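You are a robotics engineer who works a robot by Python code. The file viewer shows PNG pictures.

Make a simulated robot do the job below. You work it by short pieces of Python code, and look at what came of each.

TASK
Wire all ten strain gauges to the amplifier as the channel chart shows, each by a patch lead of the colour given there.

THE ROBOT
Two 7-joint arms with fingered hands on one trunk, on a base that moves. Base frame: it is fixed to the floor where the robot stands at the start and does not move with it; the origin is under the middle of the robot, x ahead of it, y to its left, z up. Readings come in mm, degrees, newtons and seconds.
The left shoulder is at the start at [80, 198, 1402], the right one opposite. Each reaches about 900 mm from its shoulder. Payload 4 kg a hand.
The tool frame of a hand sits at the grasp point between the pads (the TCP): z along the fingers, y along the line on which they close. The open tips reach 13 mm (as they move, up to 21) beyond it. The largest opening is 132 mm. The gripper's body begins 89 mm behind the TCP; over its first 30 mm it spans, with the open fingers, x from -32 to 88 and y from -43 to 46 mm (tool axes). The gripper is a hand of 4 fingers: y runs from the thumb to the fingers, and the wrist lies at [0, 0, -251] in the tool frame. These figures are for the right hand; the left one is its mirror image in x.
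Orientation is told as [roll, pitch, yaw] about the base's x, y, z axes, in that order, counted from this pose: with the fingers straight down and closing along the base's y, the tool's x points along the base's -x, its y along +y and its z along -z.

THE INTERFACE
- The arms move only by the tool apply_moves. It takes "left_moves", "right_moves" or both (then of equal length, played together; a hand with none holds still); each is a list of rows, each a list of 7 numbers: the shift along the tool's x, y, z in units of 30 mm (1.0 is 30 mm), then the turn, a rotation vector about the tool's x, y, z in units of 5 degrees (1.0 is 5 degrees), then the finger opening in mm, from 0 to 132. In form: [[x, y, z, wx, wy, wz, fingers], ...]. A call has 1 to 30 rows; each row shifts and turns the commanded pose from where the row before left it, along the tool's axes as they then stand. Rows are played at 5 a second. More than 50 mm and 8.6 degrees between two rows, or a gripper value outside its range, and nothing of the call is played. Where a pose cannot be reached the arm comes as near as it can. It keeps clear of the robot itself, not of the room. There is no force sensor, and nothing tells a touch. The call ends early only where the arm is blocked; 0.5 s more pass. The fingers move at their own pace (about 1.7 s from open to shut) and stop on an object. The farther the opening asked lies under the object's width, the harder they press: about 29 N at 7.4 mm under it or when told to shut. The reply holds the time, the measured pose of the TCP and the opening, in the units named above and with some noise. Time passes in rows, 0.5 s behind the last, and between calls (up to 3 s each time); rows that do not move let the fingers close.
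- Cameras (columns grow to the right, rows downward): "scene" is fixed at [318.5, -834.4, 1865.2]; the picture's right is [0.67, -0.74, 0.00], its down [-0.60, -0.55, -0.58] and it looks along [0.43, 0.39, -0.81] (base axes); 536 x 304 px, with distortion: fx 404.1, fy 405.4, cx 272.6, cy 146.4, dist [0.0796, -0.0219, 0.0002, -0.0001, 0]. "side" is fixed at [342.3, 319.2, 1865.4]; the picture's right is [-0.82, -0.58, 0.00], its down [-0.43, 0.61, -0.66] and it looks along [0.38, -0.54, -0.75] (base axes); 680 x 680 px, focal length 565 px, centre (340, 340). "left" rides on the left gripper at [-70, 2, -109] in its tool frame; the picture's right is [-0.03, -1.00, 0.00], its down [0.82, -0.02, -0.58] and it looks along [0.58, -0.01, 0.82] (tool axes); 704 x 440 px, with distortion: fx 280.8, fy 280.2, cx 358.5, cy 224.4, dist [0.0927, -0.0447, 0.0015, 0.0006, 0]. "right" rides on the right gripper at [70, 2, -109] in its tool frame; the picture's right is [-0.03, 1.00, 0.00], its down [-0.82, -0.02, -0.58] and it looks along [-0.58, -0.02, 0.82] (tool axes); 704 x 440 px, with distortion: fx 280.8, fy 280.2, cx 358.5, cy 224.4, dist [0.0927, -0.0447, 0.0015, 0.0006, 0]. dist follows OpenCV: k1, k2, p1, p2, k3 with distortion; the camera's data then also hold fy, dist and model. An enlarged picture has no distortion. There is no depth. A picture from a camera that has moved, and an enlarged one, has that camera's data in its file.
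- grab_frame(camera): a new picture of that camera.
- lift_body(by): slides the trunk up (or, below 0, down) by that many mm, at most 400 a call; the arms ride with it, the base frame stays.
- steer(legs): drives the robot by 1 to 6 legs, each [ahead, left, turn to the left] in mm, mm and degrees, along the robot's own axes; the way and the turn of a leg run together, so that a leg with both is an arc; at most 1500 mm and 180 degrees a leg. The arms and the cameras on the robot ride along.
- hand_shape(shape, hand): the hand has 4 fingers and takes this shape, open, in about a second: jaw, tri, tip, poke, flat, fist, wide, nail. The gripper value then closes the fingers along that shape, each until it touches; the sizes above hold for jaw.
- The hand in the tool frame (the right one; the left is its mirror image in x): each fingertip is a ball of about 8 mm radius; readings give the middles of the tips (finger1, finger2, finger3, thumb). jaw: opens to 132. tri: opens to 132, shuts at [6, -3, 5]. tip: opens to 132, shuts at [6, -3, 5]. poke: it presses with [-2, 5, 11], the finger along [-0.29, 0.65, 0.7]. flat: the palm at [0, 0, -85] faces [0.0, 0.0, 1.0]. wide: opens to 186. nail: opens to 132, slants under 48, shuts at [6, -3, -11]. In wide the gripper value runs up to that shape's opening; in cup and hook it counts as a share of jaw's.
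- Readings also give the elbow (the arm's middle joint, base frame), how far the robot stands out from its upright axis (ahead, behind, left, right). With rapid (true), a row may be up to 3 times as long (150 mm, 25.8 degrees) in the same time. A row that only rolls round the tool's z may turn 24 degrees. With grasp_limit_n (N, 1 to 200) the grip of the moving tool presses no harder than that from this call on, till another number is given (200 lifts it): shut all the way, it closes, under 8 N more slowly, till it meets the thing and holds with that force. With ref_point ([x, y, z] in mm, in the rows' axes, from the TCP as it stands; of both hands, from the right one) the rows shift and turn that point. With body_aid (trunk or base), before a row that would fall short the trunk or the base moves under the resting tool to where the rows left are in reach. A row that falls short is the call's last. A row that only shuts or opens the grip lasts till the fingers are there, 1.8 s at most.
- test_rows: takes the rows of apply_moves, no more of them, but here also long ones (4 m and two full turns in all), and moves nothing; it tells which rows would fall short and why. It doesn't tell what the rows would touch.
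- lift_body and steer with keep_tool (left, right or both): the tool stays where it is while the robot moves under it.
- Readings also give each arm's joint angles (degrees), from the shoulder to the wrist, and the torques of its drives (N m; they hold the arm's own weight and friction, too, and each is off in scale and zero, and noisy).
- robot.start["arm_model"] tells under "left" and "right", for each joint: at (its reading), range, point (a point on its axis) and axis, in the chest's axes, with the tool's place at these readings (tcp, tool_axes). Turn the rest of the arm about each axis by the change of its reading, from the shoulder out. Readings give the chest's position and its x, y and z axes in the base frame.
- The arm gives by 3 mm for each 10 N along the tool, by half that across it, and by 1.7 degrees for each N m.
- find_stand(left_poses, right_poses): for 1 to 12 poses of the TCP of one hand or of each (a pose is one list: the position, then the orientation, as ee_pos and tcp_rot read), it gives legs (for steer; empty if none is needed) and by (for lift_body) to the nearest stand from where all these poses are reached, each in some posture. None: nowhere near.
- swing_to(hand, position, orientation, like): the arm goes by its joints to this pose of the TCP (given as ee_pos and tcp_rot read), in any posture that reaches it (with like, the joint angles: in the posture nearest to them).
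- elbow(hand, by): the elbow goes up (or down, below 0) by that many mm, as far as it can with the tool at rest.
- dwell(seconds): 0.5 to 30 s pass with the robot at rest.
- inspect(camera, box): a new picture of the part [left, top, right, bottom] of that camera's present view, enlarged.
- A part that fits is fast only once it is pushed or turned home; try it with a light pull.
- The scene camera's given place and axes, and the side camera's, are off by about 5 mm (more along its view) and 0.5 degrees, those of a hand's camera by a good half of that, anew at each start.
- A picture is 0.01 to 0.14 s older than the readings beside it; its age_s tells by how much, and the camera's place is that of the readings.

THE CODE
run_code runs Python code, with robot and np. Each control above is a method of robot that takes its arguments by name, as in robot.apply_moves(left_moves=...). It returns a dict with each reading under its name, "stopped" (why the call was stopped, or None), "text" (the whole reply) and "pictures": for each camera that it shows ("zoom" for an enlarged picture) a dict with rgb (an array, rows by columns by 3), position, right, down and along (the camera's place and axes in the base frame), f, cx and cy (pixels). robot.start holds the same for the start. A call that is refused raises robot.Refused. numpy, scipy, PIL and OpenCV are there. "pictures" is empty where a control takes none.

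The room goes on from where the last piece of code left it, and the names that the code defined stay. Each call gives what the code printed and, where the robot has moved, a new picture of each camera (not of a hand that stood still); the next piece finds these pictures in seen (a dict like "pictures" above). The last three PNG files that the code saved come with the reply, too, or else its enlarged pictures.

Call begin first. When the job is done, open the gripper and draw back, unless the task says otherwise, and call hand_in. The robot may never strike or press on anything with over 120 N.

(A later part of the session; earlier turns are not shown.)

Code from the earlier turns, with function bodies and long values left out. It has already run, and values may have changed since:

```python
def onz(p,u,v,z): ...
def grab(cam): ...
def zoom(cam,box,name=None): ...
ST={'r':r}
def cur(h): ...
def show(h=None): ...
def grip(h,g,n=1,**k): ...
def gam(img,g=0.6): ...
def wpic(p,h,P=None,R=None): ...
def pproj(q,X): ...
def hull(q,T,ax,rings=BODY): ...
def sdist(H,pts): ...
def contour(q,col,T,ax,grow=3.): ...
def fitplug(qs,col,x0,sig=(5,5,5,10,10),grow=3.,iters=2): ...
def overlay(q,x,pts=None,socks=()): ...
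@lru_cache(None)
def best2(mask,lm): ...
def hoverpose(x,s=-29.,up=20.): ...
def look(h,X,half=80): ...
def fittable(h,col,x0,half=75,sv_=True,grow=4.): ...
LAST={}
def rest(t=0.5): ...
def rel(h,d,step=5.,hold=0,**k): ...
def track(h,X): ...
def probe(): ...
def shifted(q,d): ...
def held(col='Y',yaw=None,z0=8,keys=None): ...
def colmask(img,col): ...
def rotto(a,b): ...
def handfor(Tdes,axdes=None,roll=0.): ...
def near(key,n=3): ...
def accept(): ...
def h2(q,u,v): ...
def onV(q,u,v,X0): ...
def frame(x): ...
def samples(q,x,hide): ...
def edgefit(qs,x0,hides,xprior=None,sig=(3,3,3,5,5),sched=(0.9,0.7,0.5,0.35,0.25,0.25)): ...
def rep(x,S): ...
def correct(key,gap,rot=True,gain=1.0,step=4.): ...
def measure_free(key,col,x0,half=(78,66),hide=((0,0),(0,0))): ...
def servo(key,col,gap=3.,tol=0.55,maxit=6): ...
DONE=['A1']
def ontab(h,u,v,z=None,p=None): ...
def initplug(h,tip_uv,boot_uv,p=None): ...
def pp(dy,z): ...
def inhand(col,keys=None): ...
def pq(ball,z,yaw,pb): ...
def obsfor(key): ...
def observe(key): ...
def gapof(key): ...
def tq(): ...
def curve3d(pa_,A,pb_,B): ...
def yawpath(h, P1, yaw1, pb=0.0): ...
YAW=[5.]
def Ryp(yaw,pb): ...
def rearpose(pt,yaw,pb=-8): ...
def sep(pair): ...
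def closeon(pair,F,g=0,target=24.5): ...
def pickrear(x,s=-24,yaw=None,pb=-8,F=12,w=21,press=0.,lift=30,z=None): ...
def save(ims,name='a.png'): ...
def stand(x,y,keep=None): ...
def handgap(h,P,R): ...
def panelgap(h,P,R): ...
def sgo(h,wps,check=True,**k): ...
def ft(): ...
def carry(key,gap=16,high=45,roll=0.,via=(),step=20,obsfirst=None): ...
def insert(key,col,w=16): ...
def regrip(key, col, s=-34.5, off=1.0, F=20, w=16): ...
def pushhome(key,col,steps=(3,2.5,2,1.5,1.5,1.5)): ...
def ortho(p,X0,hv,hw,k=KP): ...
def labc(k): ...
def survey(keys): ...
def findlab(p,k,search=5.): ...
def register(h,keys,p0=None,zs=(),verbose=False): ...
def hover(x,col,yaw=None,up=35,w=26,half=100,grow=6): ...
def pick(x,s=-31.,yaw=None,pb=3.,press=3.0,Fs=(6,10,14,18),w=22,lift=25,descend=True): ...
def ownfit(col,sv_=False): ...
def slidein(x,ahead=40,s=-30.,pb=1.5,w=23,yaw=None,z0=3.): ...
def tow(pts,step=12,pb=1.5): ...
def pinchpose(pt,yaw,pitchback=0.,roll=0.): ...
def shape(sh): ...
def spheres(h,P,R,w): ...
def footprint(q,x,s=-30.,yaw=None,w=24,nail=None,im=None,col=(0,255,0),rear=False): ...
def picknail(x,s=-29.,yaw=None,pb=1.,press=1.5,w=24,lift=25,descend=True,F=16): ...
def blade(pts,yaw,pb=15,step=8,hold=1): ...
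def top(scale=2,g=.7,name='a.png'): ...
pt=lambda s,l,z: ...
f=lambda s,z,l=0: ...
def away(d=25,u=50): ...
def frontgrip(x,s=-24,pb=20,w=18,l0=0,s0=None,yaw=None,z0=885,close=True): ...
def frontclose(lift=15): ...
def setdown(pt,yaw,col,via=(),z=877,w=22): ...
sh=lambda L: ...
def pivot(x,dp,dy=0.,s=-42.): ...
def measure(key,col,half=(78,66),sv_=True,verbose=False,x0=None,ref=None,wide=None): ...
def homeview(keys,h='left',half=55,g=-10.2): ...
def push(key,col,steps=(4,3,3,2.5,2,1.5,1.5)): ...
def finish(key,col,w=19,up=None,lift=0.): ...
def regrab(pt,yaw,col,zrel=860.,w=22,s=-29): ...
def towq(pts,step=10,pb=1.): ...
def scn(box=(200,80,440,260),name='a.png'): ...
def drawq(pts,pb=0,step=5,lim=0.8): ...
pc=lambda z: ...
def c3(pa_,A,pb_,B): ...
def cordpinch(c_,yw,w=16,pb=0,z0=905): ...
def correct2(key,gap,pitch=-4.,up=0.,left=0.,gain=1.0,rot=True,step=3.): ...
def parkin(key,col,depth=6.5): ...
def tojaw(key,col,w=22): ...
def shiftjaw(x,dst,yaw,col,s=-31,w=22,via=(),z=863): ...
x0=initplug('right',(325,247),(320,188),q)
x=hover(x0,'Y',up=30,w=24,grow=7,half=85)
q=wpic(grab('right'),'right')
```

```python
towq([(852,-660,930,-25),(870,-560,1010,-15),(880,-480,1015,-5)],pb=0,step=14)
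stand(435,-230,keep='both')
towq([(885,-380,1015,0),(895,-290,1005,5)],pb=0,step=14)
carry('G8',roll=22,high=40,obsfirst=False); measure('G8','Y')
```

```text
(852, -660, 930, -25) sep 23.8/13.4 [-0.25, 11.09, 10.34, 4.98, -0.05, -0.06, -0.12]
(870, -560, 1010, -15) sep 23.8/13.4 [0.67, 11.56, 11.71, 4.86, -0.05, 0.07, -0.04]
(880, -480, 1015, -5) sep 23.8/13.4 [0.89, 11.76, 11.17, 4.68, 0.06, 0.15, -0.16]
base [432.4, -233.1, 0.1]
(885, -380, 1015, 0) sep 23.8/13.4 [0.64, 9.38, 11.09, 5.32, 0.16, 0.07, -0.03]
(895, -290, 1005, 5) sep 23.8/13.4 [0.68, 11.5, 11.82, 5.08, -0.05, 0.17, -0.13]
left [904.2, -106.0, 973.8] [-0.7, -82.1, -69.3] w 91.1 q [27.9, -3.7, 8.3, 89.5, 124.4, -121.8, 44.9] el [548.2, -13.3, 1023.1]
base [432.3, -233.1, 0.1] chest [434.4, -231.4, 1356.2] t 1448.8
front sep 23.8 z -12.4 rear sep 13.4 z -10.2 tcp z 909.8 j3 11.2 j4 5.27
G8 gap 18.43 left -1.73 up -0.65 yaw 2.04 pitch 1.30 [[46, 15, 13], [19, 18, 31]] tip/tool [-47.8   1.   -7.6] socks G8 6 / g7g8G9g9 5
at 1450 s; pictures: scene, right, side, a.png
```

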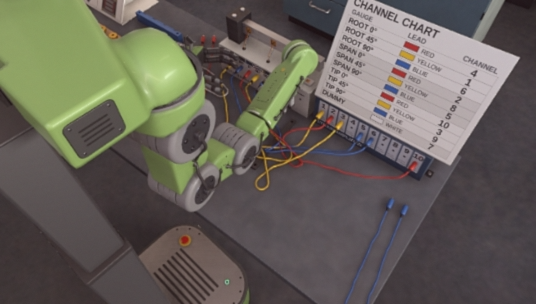

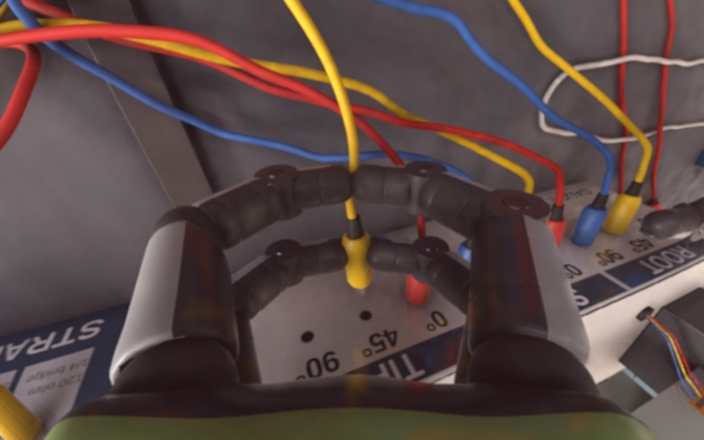

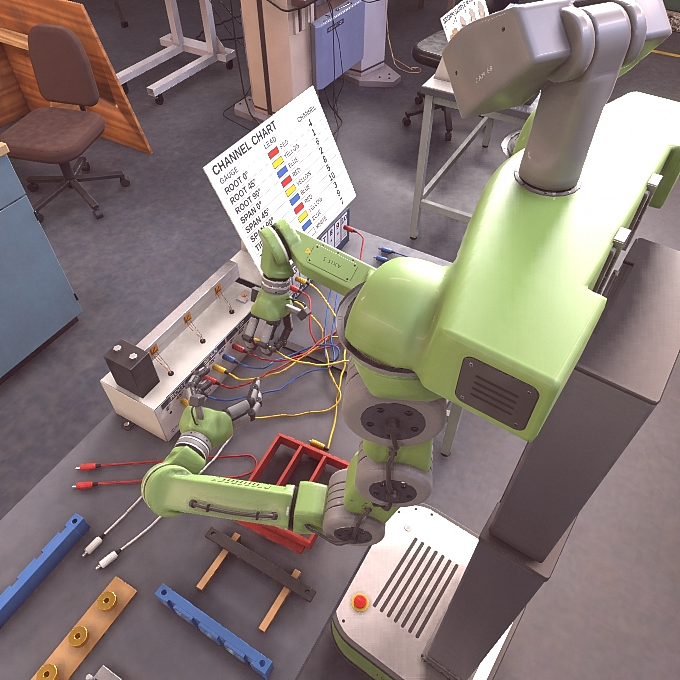

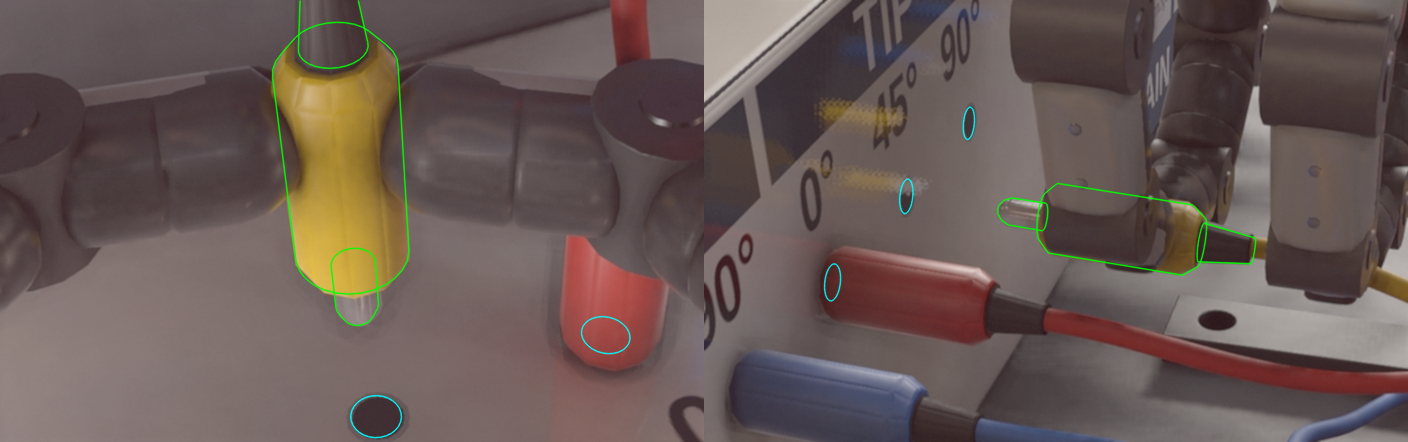

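```python
print(insert('G8','Y',w=22)); print(DONE)
```

```text
G8 gap 6.81 left 1.05 up 1.64 yaw 0.34 pitch 0.36 [[53, 14, 27], [19, 18, 33]] tip/tool [-47.9   1.   -7.8] socks G8 7 / g7g8 2
G8 gap 2.41 left 0.08 up -0.04 yaw 0.33 pitch 0.53 [[51, 13, 23], [18, 18, 32]] tip/tool [-47.9   1.1  -7.9] socks  4 / g7G8 3
G8 gap -2.86 left -0.03 up 0.30 yaw -0.47 pitch 0.91 [[55, 1, 32], [18, 5, 31]] tip/tool [-48.4   0.7  -8.1] socks  4 / g6g7G10 4
    cmd 4.0 j2 20.5 j6 -0.43 j1 0.9 sep 23.8
G8 gap -4.41 left -0.29 up 1.17 yaw -0.78 pitch 3.86 [[57, 0, 21], [19, 0, 28]] tip/tool [-47.3   1.  -10.1] socks  3 / g6g7G10 4
    cmd 7.0 j2 20.9 j6 -0.84 j1 0.9 sep 23.8
G8 gap -5.32 left -0.38 up 1.48 yaw -2.12 pitch 4.37 [[55, 0, 23], [21, 0, 25]] tip/tool [-47.    0.6 -10.7] socks  4 / g6g7G10 4
    cmd 10.0 j2 24.6 j6 -1.81 j1 1.8 sep 23.8
G8 gap -8.89 left -0.39 up 1.67 yaw -1.31 pitch 3.98 [[51, 0, 33], [23, 0, 25]] tip/tool [-46.6   0.9 -10.8] socks  3 / g6g7G10 3
    cmd 12.5 j2 23.0 j6 -1.42 j1 1.4 sep 23.8
G8 gap -9.49 left -0.43 up 1.78 yaw -1.61 pitch 4.27 [[48, 0, 30], [17, 0, 25]] tip/tool [-46.6   0.8 -10.7] socks  3 / g6G10 2
    cmd 14.5 j2 24.5 j6 -1.86 j1 1.0 sep 23.8
G8 gap -9.72 left -0.17 up 1.23 yaw 0.24 pitch 1.57 [[53, 0, 18], [20, 0, 31]] tip/tool [-47.4   1.1  -9.2] socks  3 / g6g7G10 3
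   pull j6 1.37
   seat j6 -2.67
G8 gap -10.17 left -0.29 up 0.38 yaw -0.50 pitch 0.32 | gap -9.98 left -0.18 up 0.77 yaw -0.36 pitch 0.91 [[105, 0, 18], [101, 0, 31]]
True
['A1', 'G2', 'A2', 'A5', 'G4', 'G5', 'G6', 'G7', 'A10', 'A6', 'G3', 'A3', 'G8']
at 1462 s; pictures: scene, right, side, a.png
```

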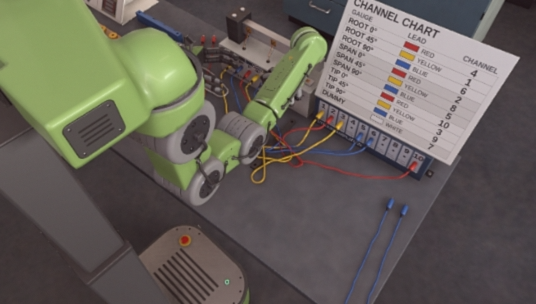

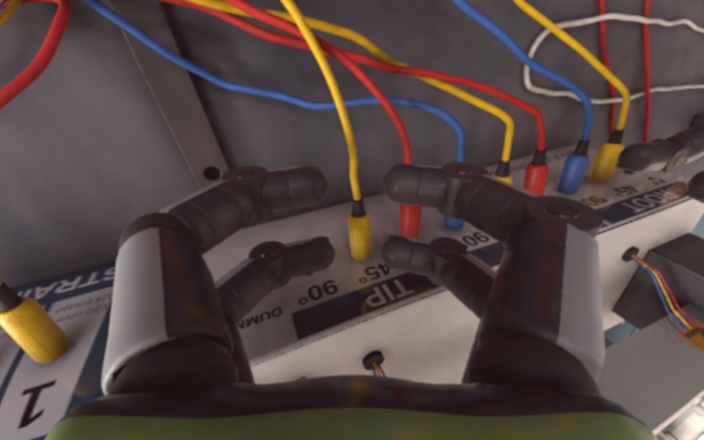

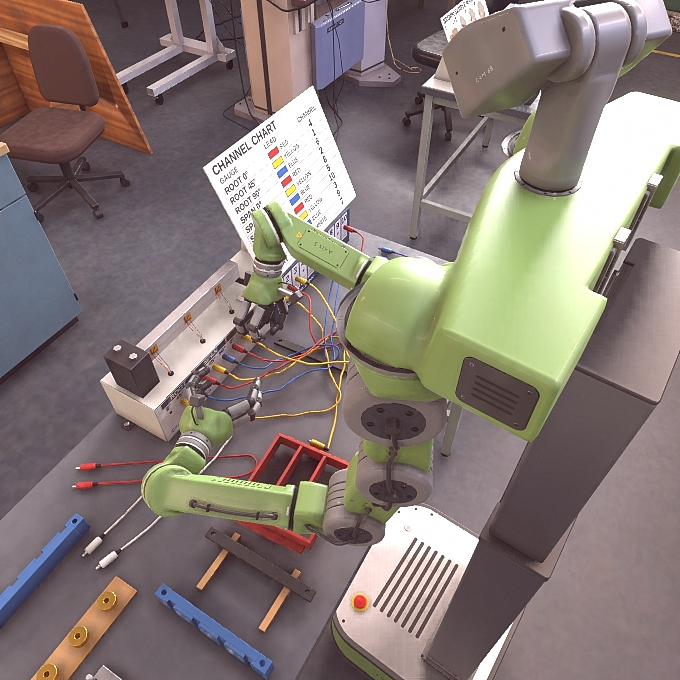

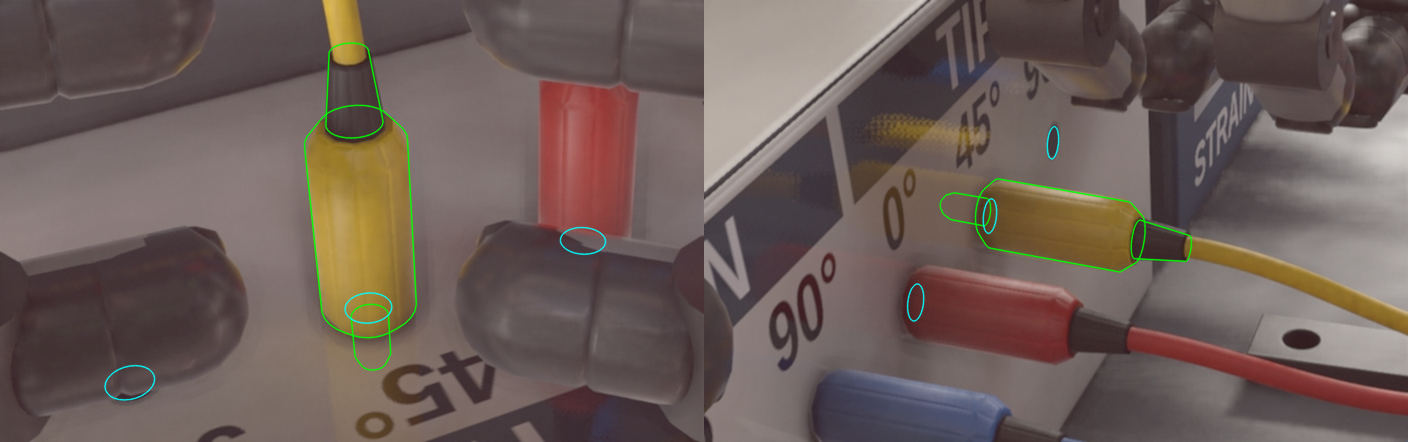

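```python
away(30,45)
sgo('right',[pinchpose([880,-300,1030],5,0)],step=20,astep=6,hold=0)
observe('G4')
stand(300,-230,keep='both')
sgo('right',[pinchpose([830,-270,1040],5,0)],step=20,hold=3)
q=top()
```

```text
left [895.0, 30.2, 974.2] [1.6, -82.0, -71.8] w 91.1 q [45.0, 9.2, 9.3, 72.1, 146.3, -153.6, 61.5] el [591.2, 46.0, 1041.7]
base [432.3, -233.1, 0.1] chest [433.5, -231.9, 1356.7] t 1468.1
base [302.4, -229.2, -0.0]
at 1474 s; pictures: scene, right, left, side, a.png
```

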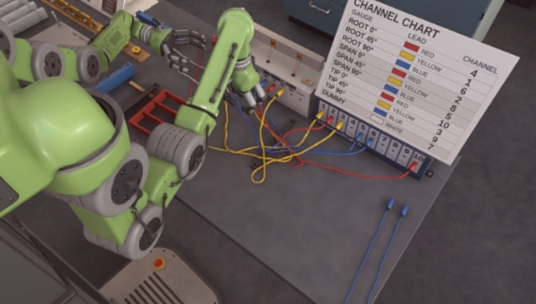

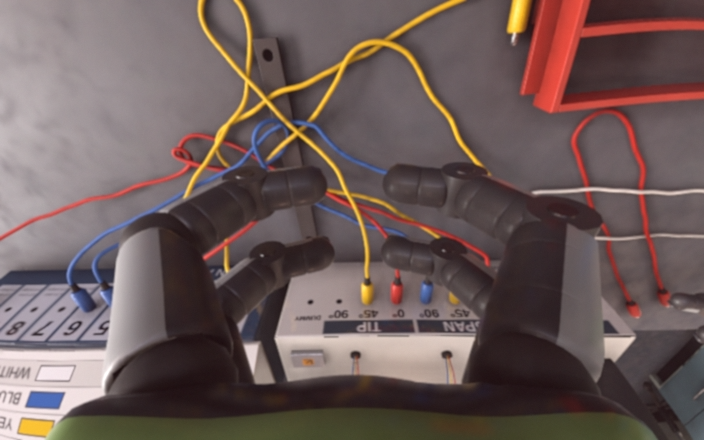

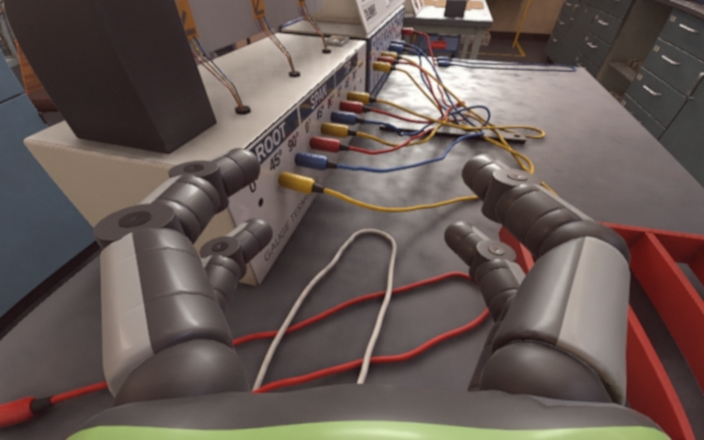

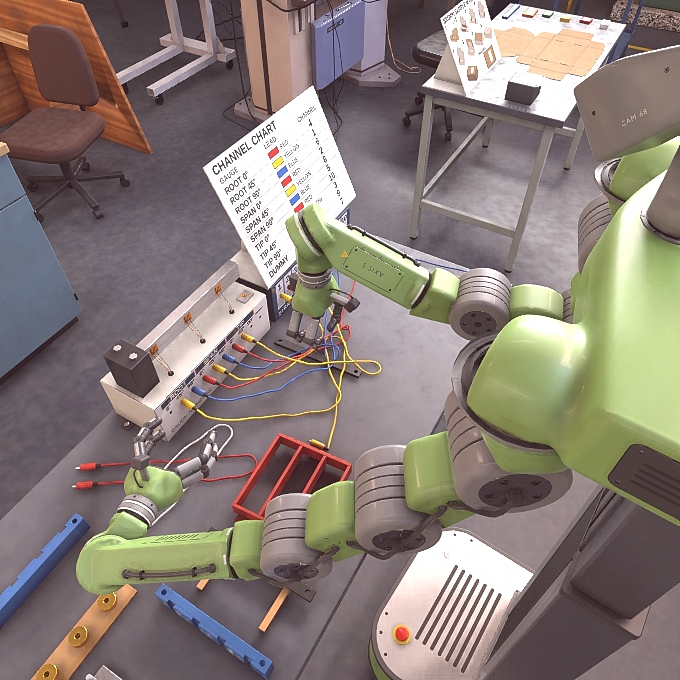

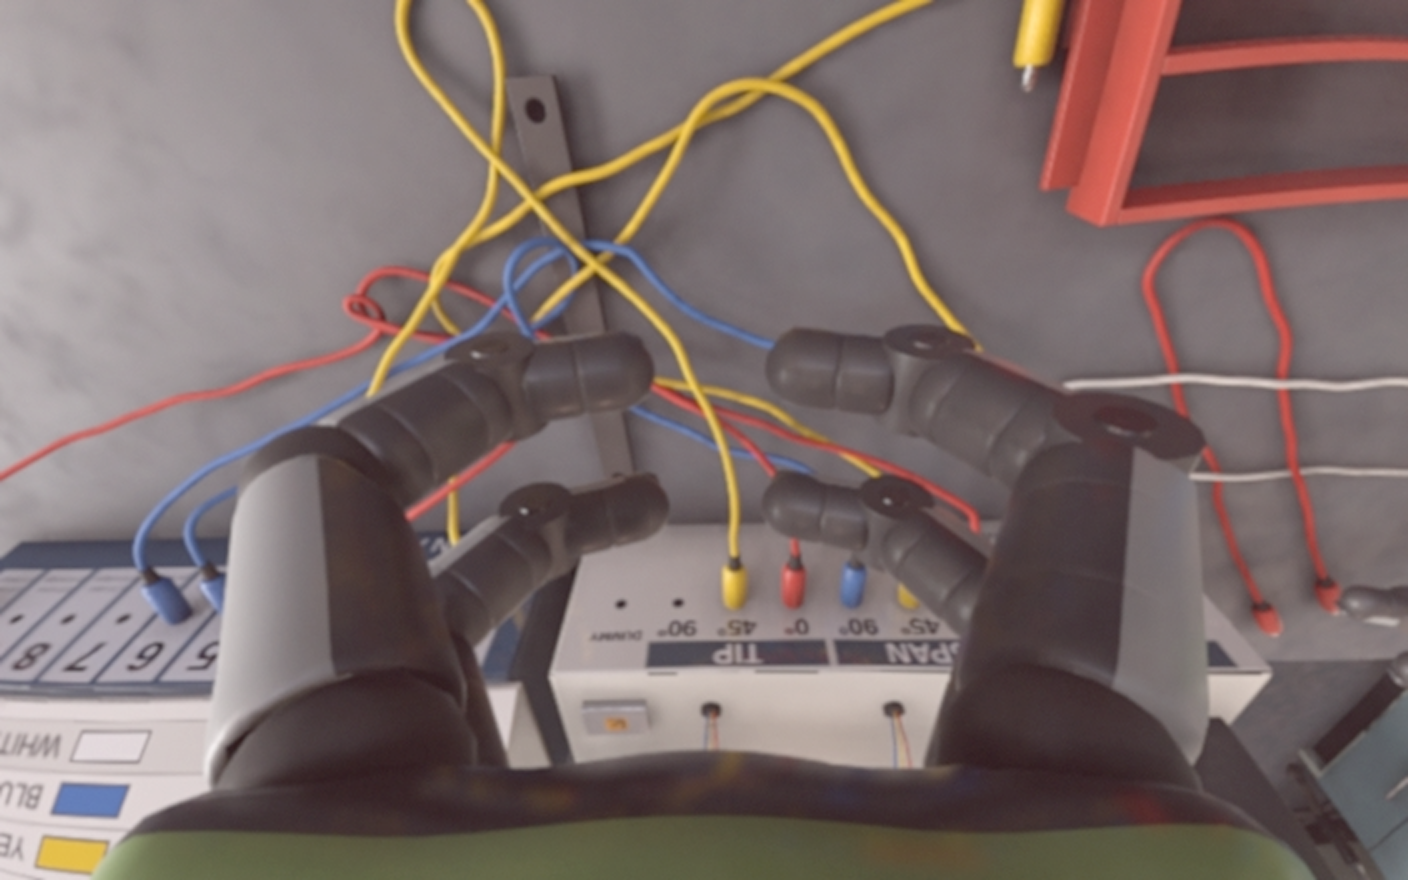

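```python
P,R=cur('left');sgo('left',[(P+[-20,20,70],R)],step=15,hold=0)
stand(200,-190,keep='right')
sgo('right',[pinchpose([745,-230,985],-20,0)],step=20,hold=3);YAW[0]=-20
q=top();show('left')
```

```text
base [193.1, -189.8, 0.4]
left [767.3, 88.5, 1044.6] [1.5, -81.8, -71.5] w 91.1 q [37.6, 27.7, 8.3, 57.9, 135.4, -138.2, 53.8] el [435.8, 131.6, 1095.1]
base [193.1, -189.8, 0.4] chest [198.2, -187.9, 1360.6] t 1481.1
at 1481 s; pictures: scene, right, left, side, a.png
```

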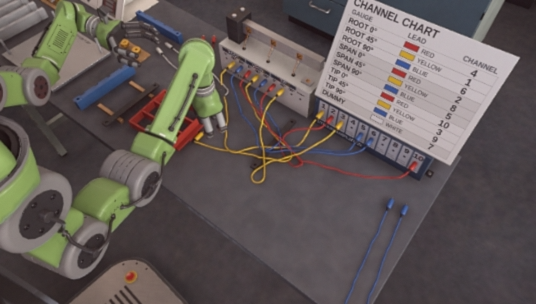

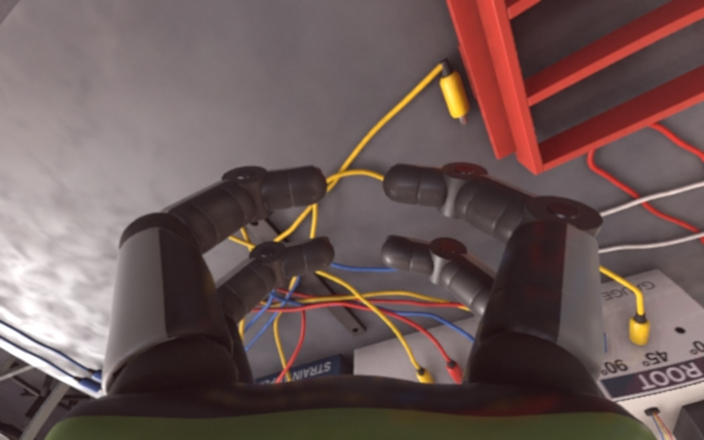

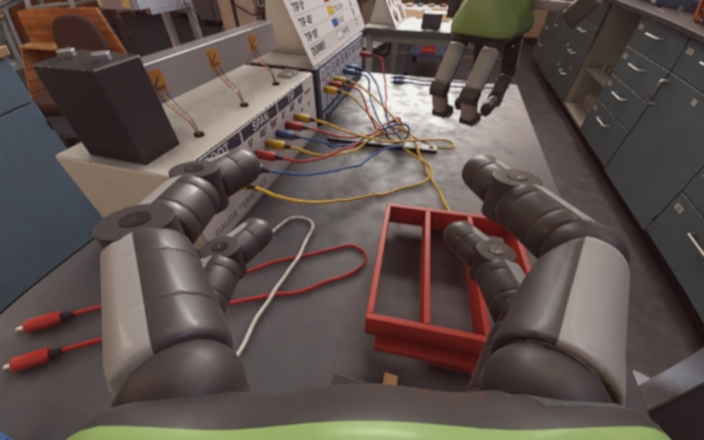

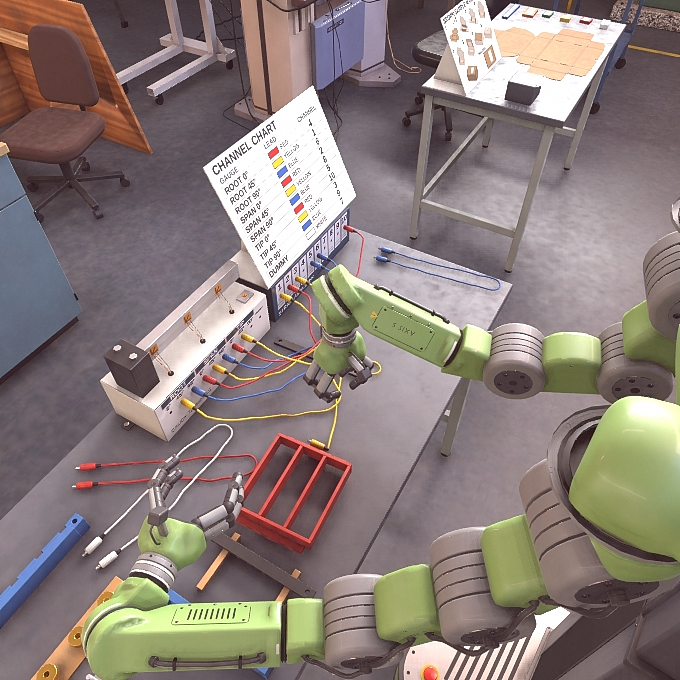

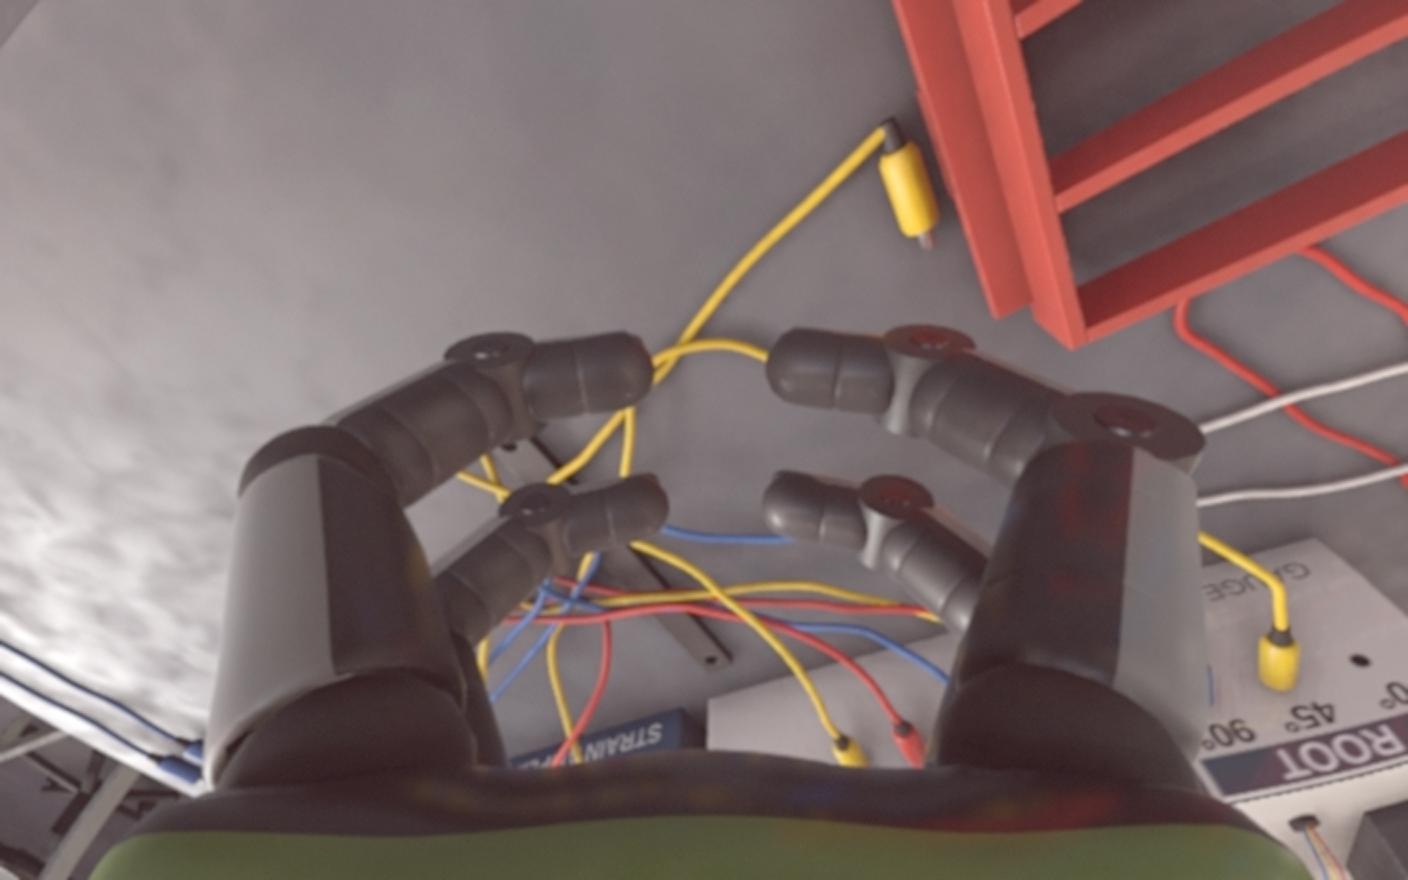

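```python
for uv in [(444,63),(425,82),(400,106),(375,130),(355,157),(335,182),(308,210),(280,238)]: print(uv,onz(q,*uv,852).round(1))
print(initplug('right',(464,124),(444,61),q))
print('rack foot',onz(q,458,47,848.4).round(0),onz(q,498,158,848.4).round(0),'top',onz(q,536,173,900).round(0),onz(q,497,5,900).round(0))
print('Y1 bight',[onz(q,*uv,856).round(0) for uv in [(340,174),(362,172),(384,179)]])
print(ST['r']['right_joint angles'])
```

```text
(444, 63) [ 705.4 -151.8  852. ]
(425, 82) [ 711.9 -166.7  852. ]
(400, 106) [ 720.7 -188.   852. ]
(375, 130) [ 730.4 -211.7  852. ]
(355, 157) [ 745.4 -235.2  852. ]
(335, 182) [ 760.6 -260.9  852. ]
(308, 210) [ 778.3 -297.6  852. ]
(280, 238) [ 798.2 -340.3  852. ]
[ 752.26 -145.97  855.2     7.29    0.  ]
rack foot [ 700. -140.  848.] [ 794. -123.  848.] top [ 785. -117.  900.] [ 682. -132.  900.]
Y1 bight [array([ 753., -253.,  856.]), array([ 759., -234.,  856.]), array([ 772., -218.,  856.])]
[-19.6, 4.9, 57.7, 48.7, 122.5, 144.5, 72.4]
at 1481 s; pictures: none, as the robot has not moved
```

```python
ps=grab('side');print('Y3 apex',[onz(ps,*uv,853).round(0) for uv in [(381,368),(372,361),(370,375)]],'bar end',onz(ps,361,374,853).round(0))
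sgo('right',yawpath('right',pinchpose([732,-214.5,960],-65,0)[0],-65,0),step=15,astep=8,hold=0);YAW[0]=-65
a=cordpinch(np.array([731.8,-214.3,852]),-65,w=16,z0=920)
b=gam(zoom('right',[150,50,570,320])['rgb'],.7);save([a,b])
```

```text
Y3 apex [array([ 733., -399.,  853.]), array([ 761., -405.,  853.]), array([ 742., -368.,  853.])] bar end [ 761. -358.  853.]
front sep 14.5 z -10.2 rear sep 15.2 z -10.2 tcp z 848.3 j3 9.17 j4 4.46
at 1490 s; pictures: scene, right, side, a.png
```

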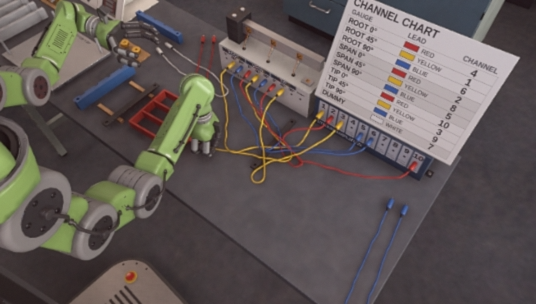

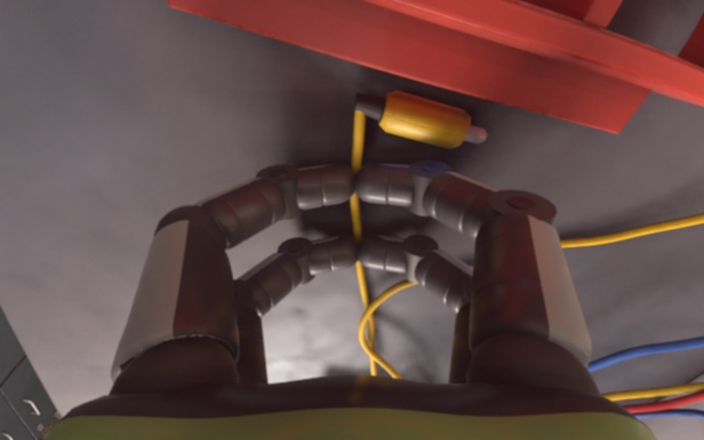

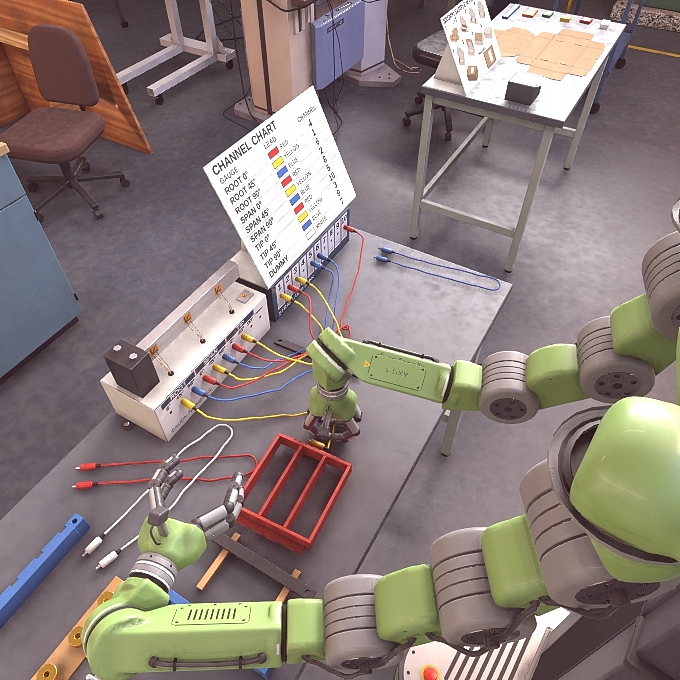

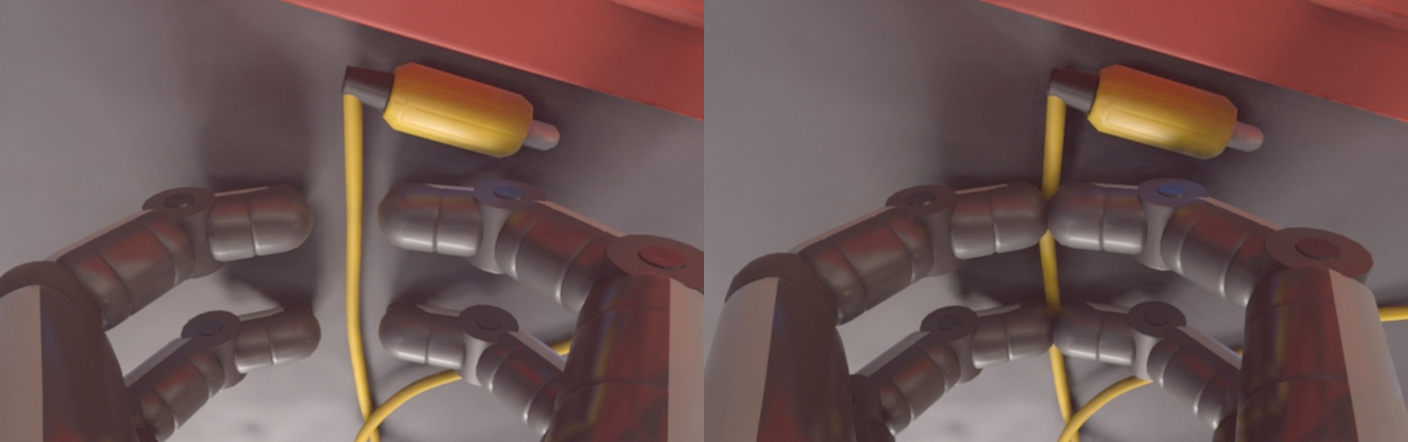

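```python
grip('right',0,2,grasp_limit_n=7)
drawq([(731,-216,863,-65),(690,-248,864,-50),(650,-305,864,-28),(630,-385,864,-3)],step=8,lim=1.0)
q=top()
```

```text
(731, -216, 863, -65) sep 14.5/15.2 [0.66, 20.42, 10.5, 5.03, 0.19, 0.15, -0.01]
(690, -248, 864, -50) sep 14.5/15.2 [-0.1, 16.3, 9.89, 5.08, -0.02, 0.21, -0.05]
(650, -305, 864, -28) sep 14.5/15.2 [-0.04, 11.7, 10.02, 5.45, -0.05, 0.22, -0.01]
(630, -385, 864, -3) sep 14.5/15.2 [0.24, 8.34, 9.17, 5.2, -0.09, 0.16, -0.06]
at 1499 s; pictures: scene, right, side, a.png
```

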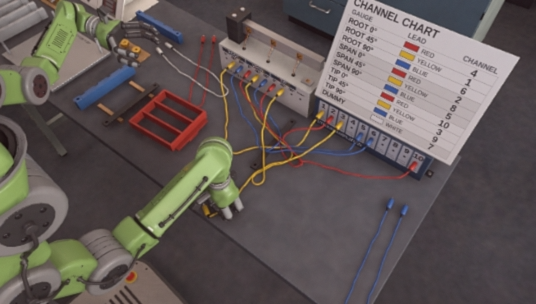

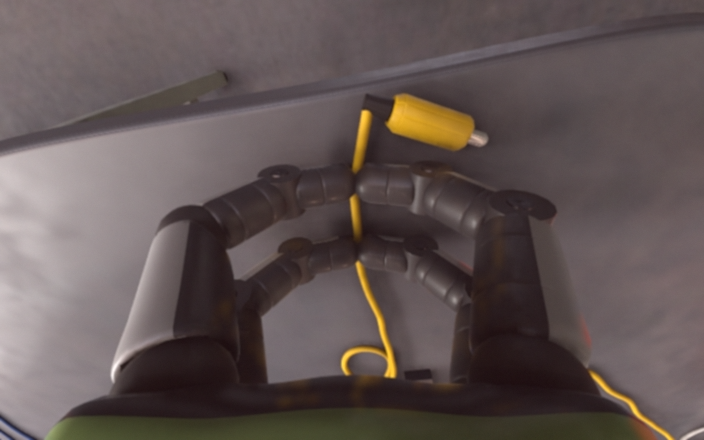

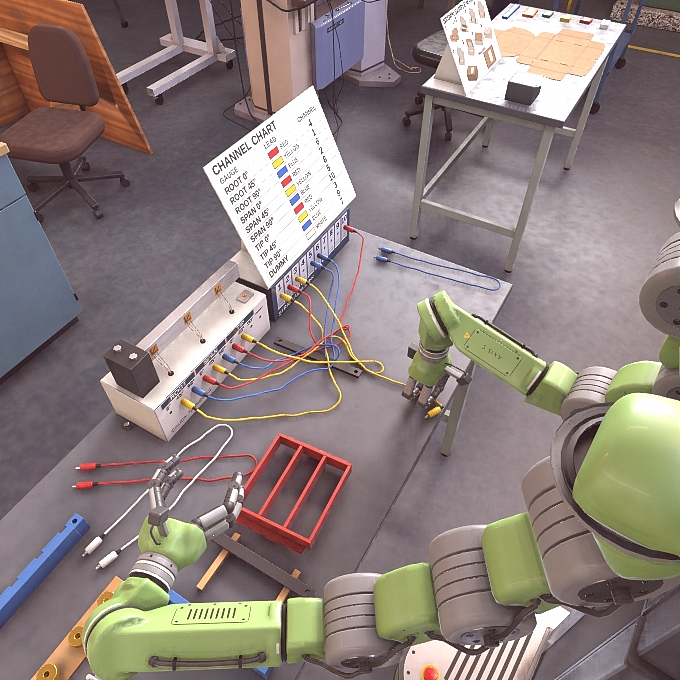

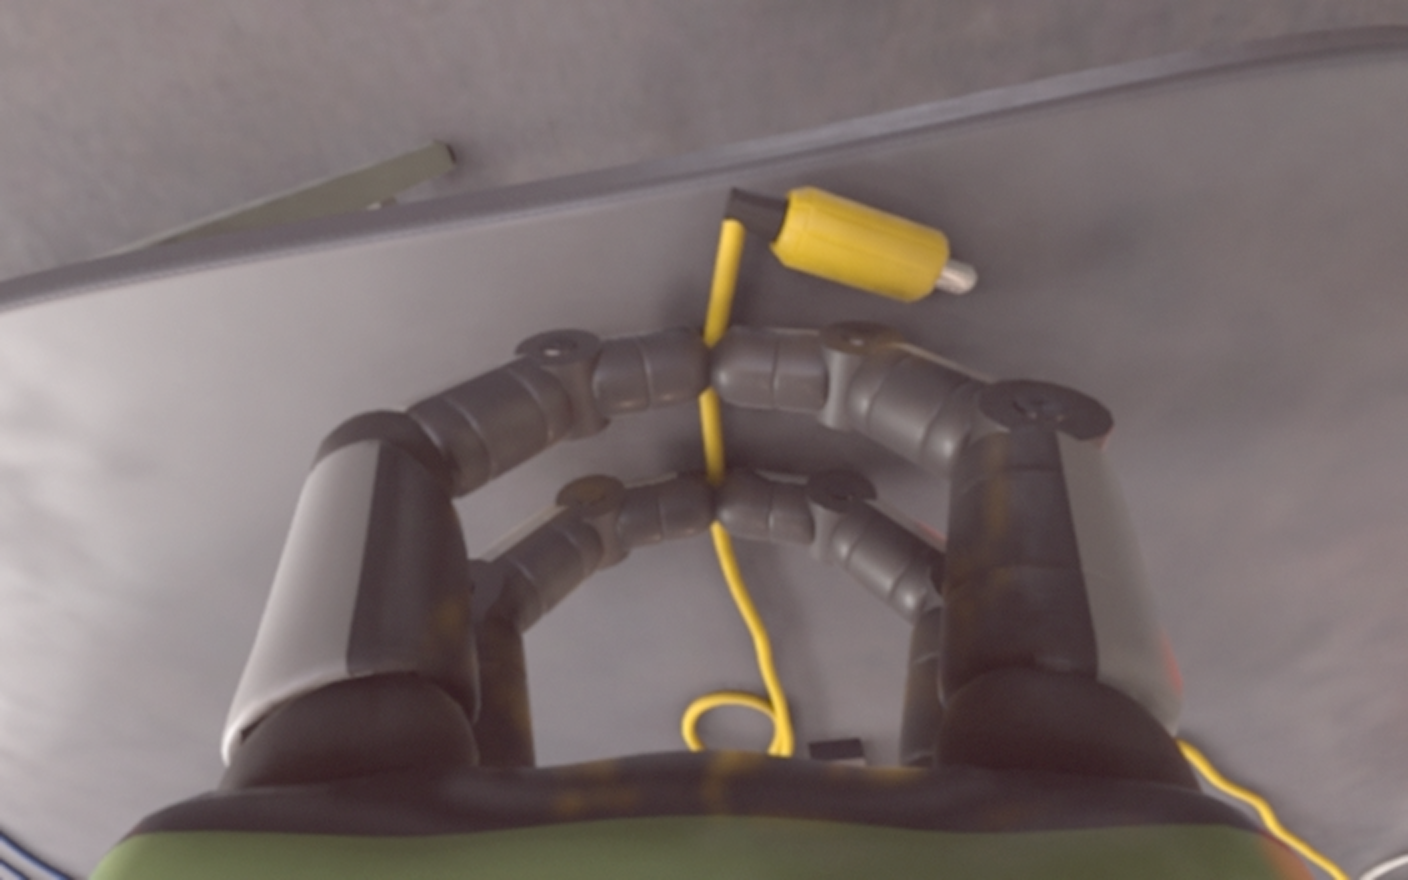

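```python
drawq([(632,-430,861,10),(655,-490,861,27),(715,-560,863,50)],step=8,lim=1.0)
save([scn(*[]) ] ) if False else None
z1=zoom('side',[280,280,460,420]);z2=zoom('scene',[210,100,400,230]);save([z1['rgb'],z2['rgb']])
```

```text
(632, -430, 861, 10) sep 14.5/15.2 [-0.38, 8.12, 9.61, 5.85, -0.13, 0.05, 0.06]
(655, -490, 861, 27) sep 14.5/15.2 [0.14, 12.02, 10.09, 5.65, 0.06, 0.01, 0.03]
(715, -560, 863, 50) sep 14.5/15.2 [0.16, 17.65, 11.15, 5.52, -0.13, 0.05, 0.0]
at 1507 s; pictures: scene, right, side, a.png
```

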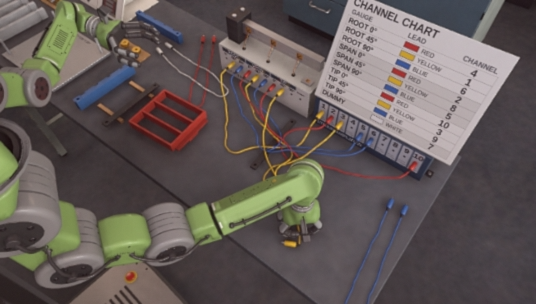

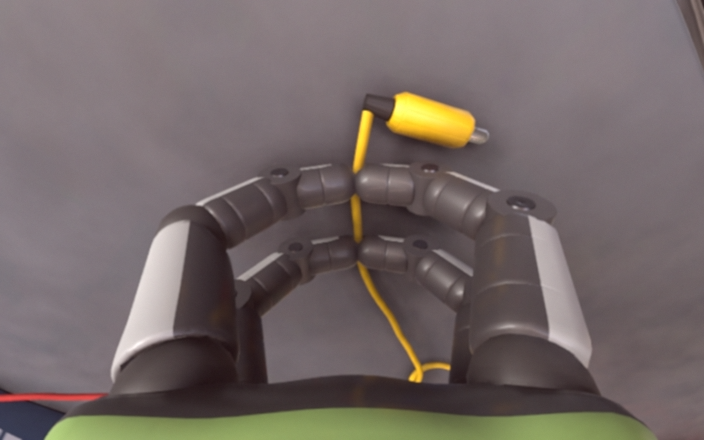

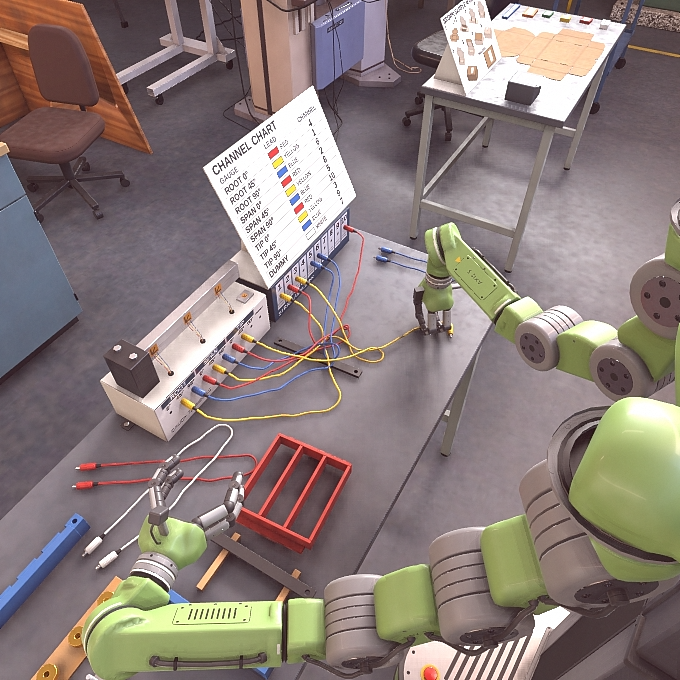

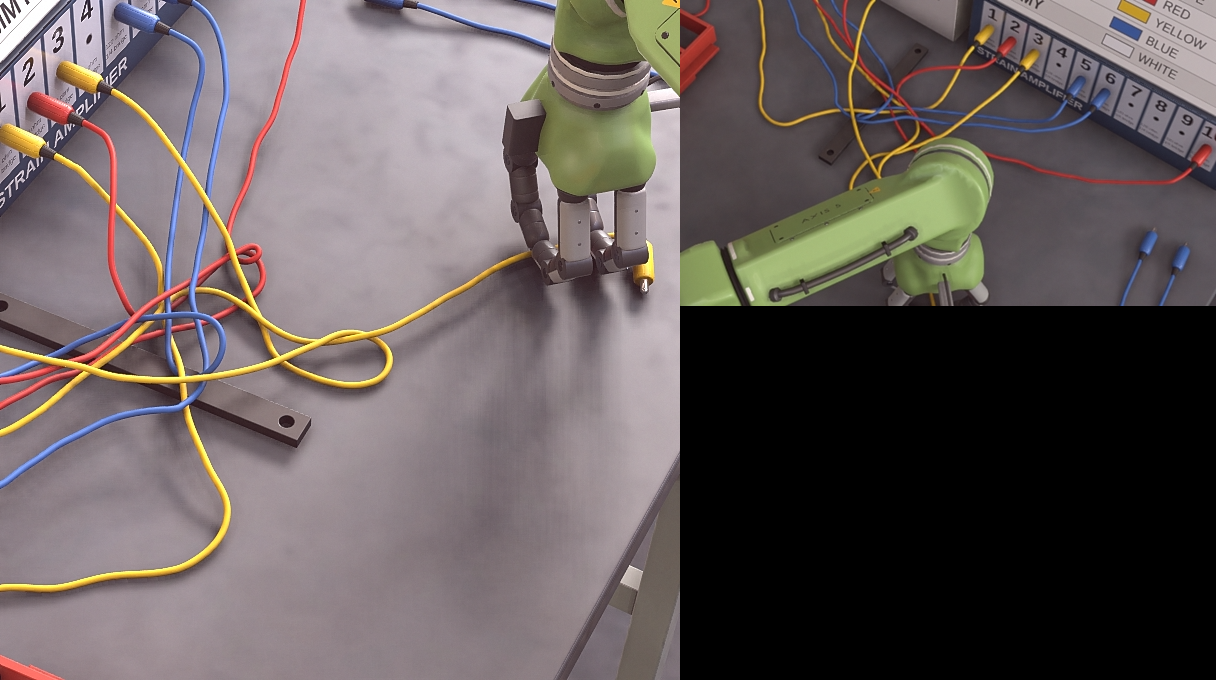

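```python
z1=zoom('side',[325,320,405,385]);save([z1['rgb']])
```

```text
at 1507 s; pictures: a.png
```

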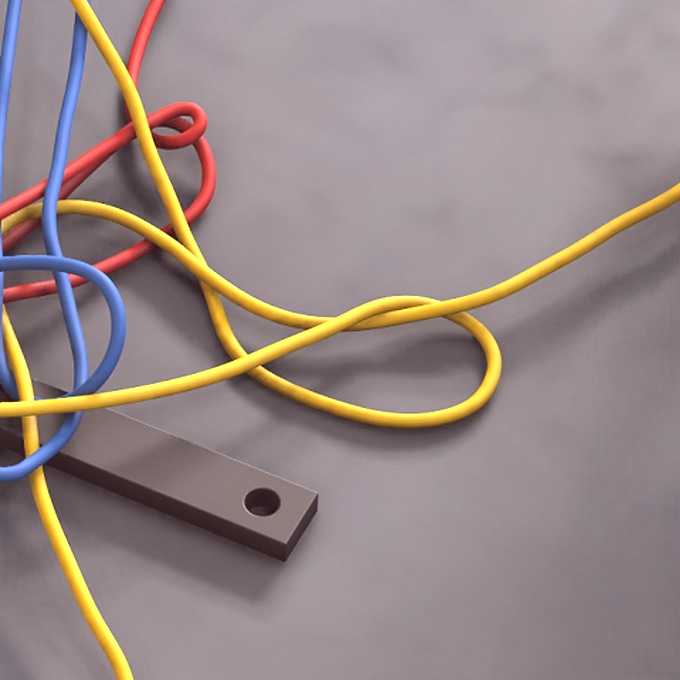

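```python
stand(290,-250,keep='right')
drawq([(770,-572,866,66),(820,-570,930,80),(862,-560,930,88)],step=8,lim=1.0)
q=top()
```

```text
base [288.1, -254.3, 0.3]
(770, -572, 866, 66) sep 14.5/15.2 [0.37, 13.83, 10.78, 5.33, 0.08, -0.11, -0.06]
(820, -570, 930, 80) sep 14.5/15.2 [0.17, 17.12, 12.06, 5.67, 0.04, -0.03, 0.01]
(862, -560, 930, 88) sep 14.5/15.2 [-0.07, 21.04, 11.57, 5.17, 0.1, -0.1, -0.01]
at 1518 s; pictures: scene, right, left, side, a.png
```

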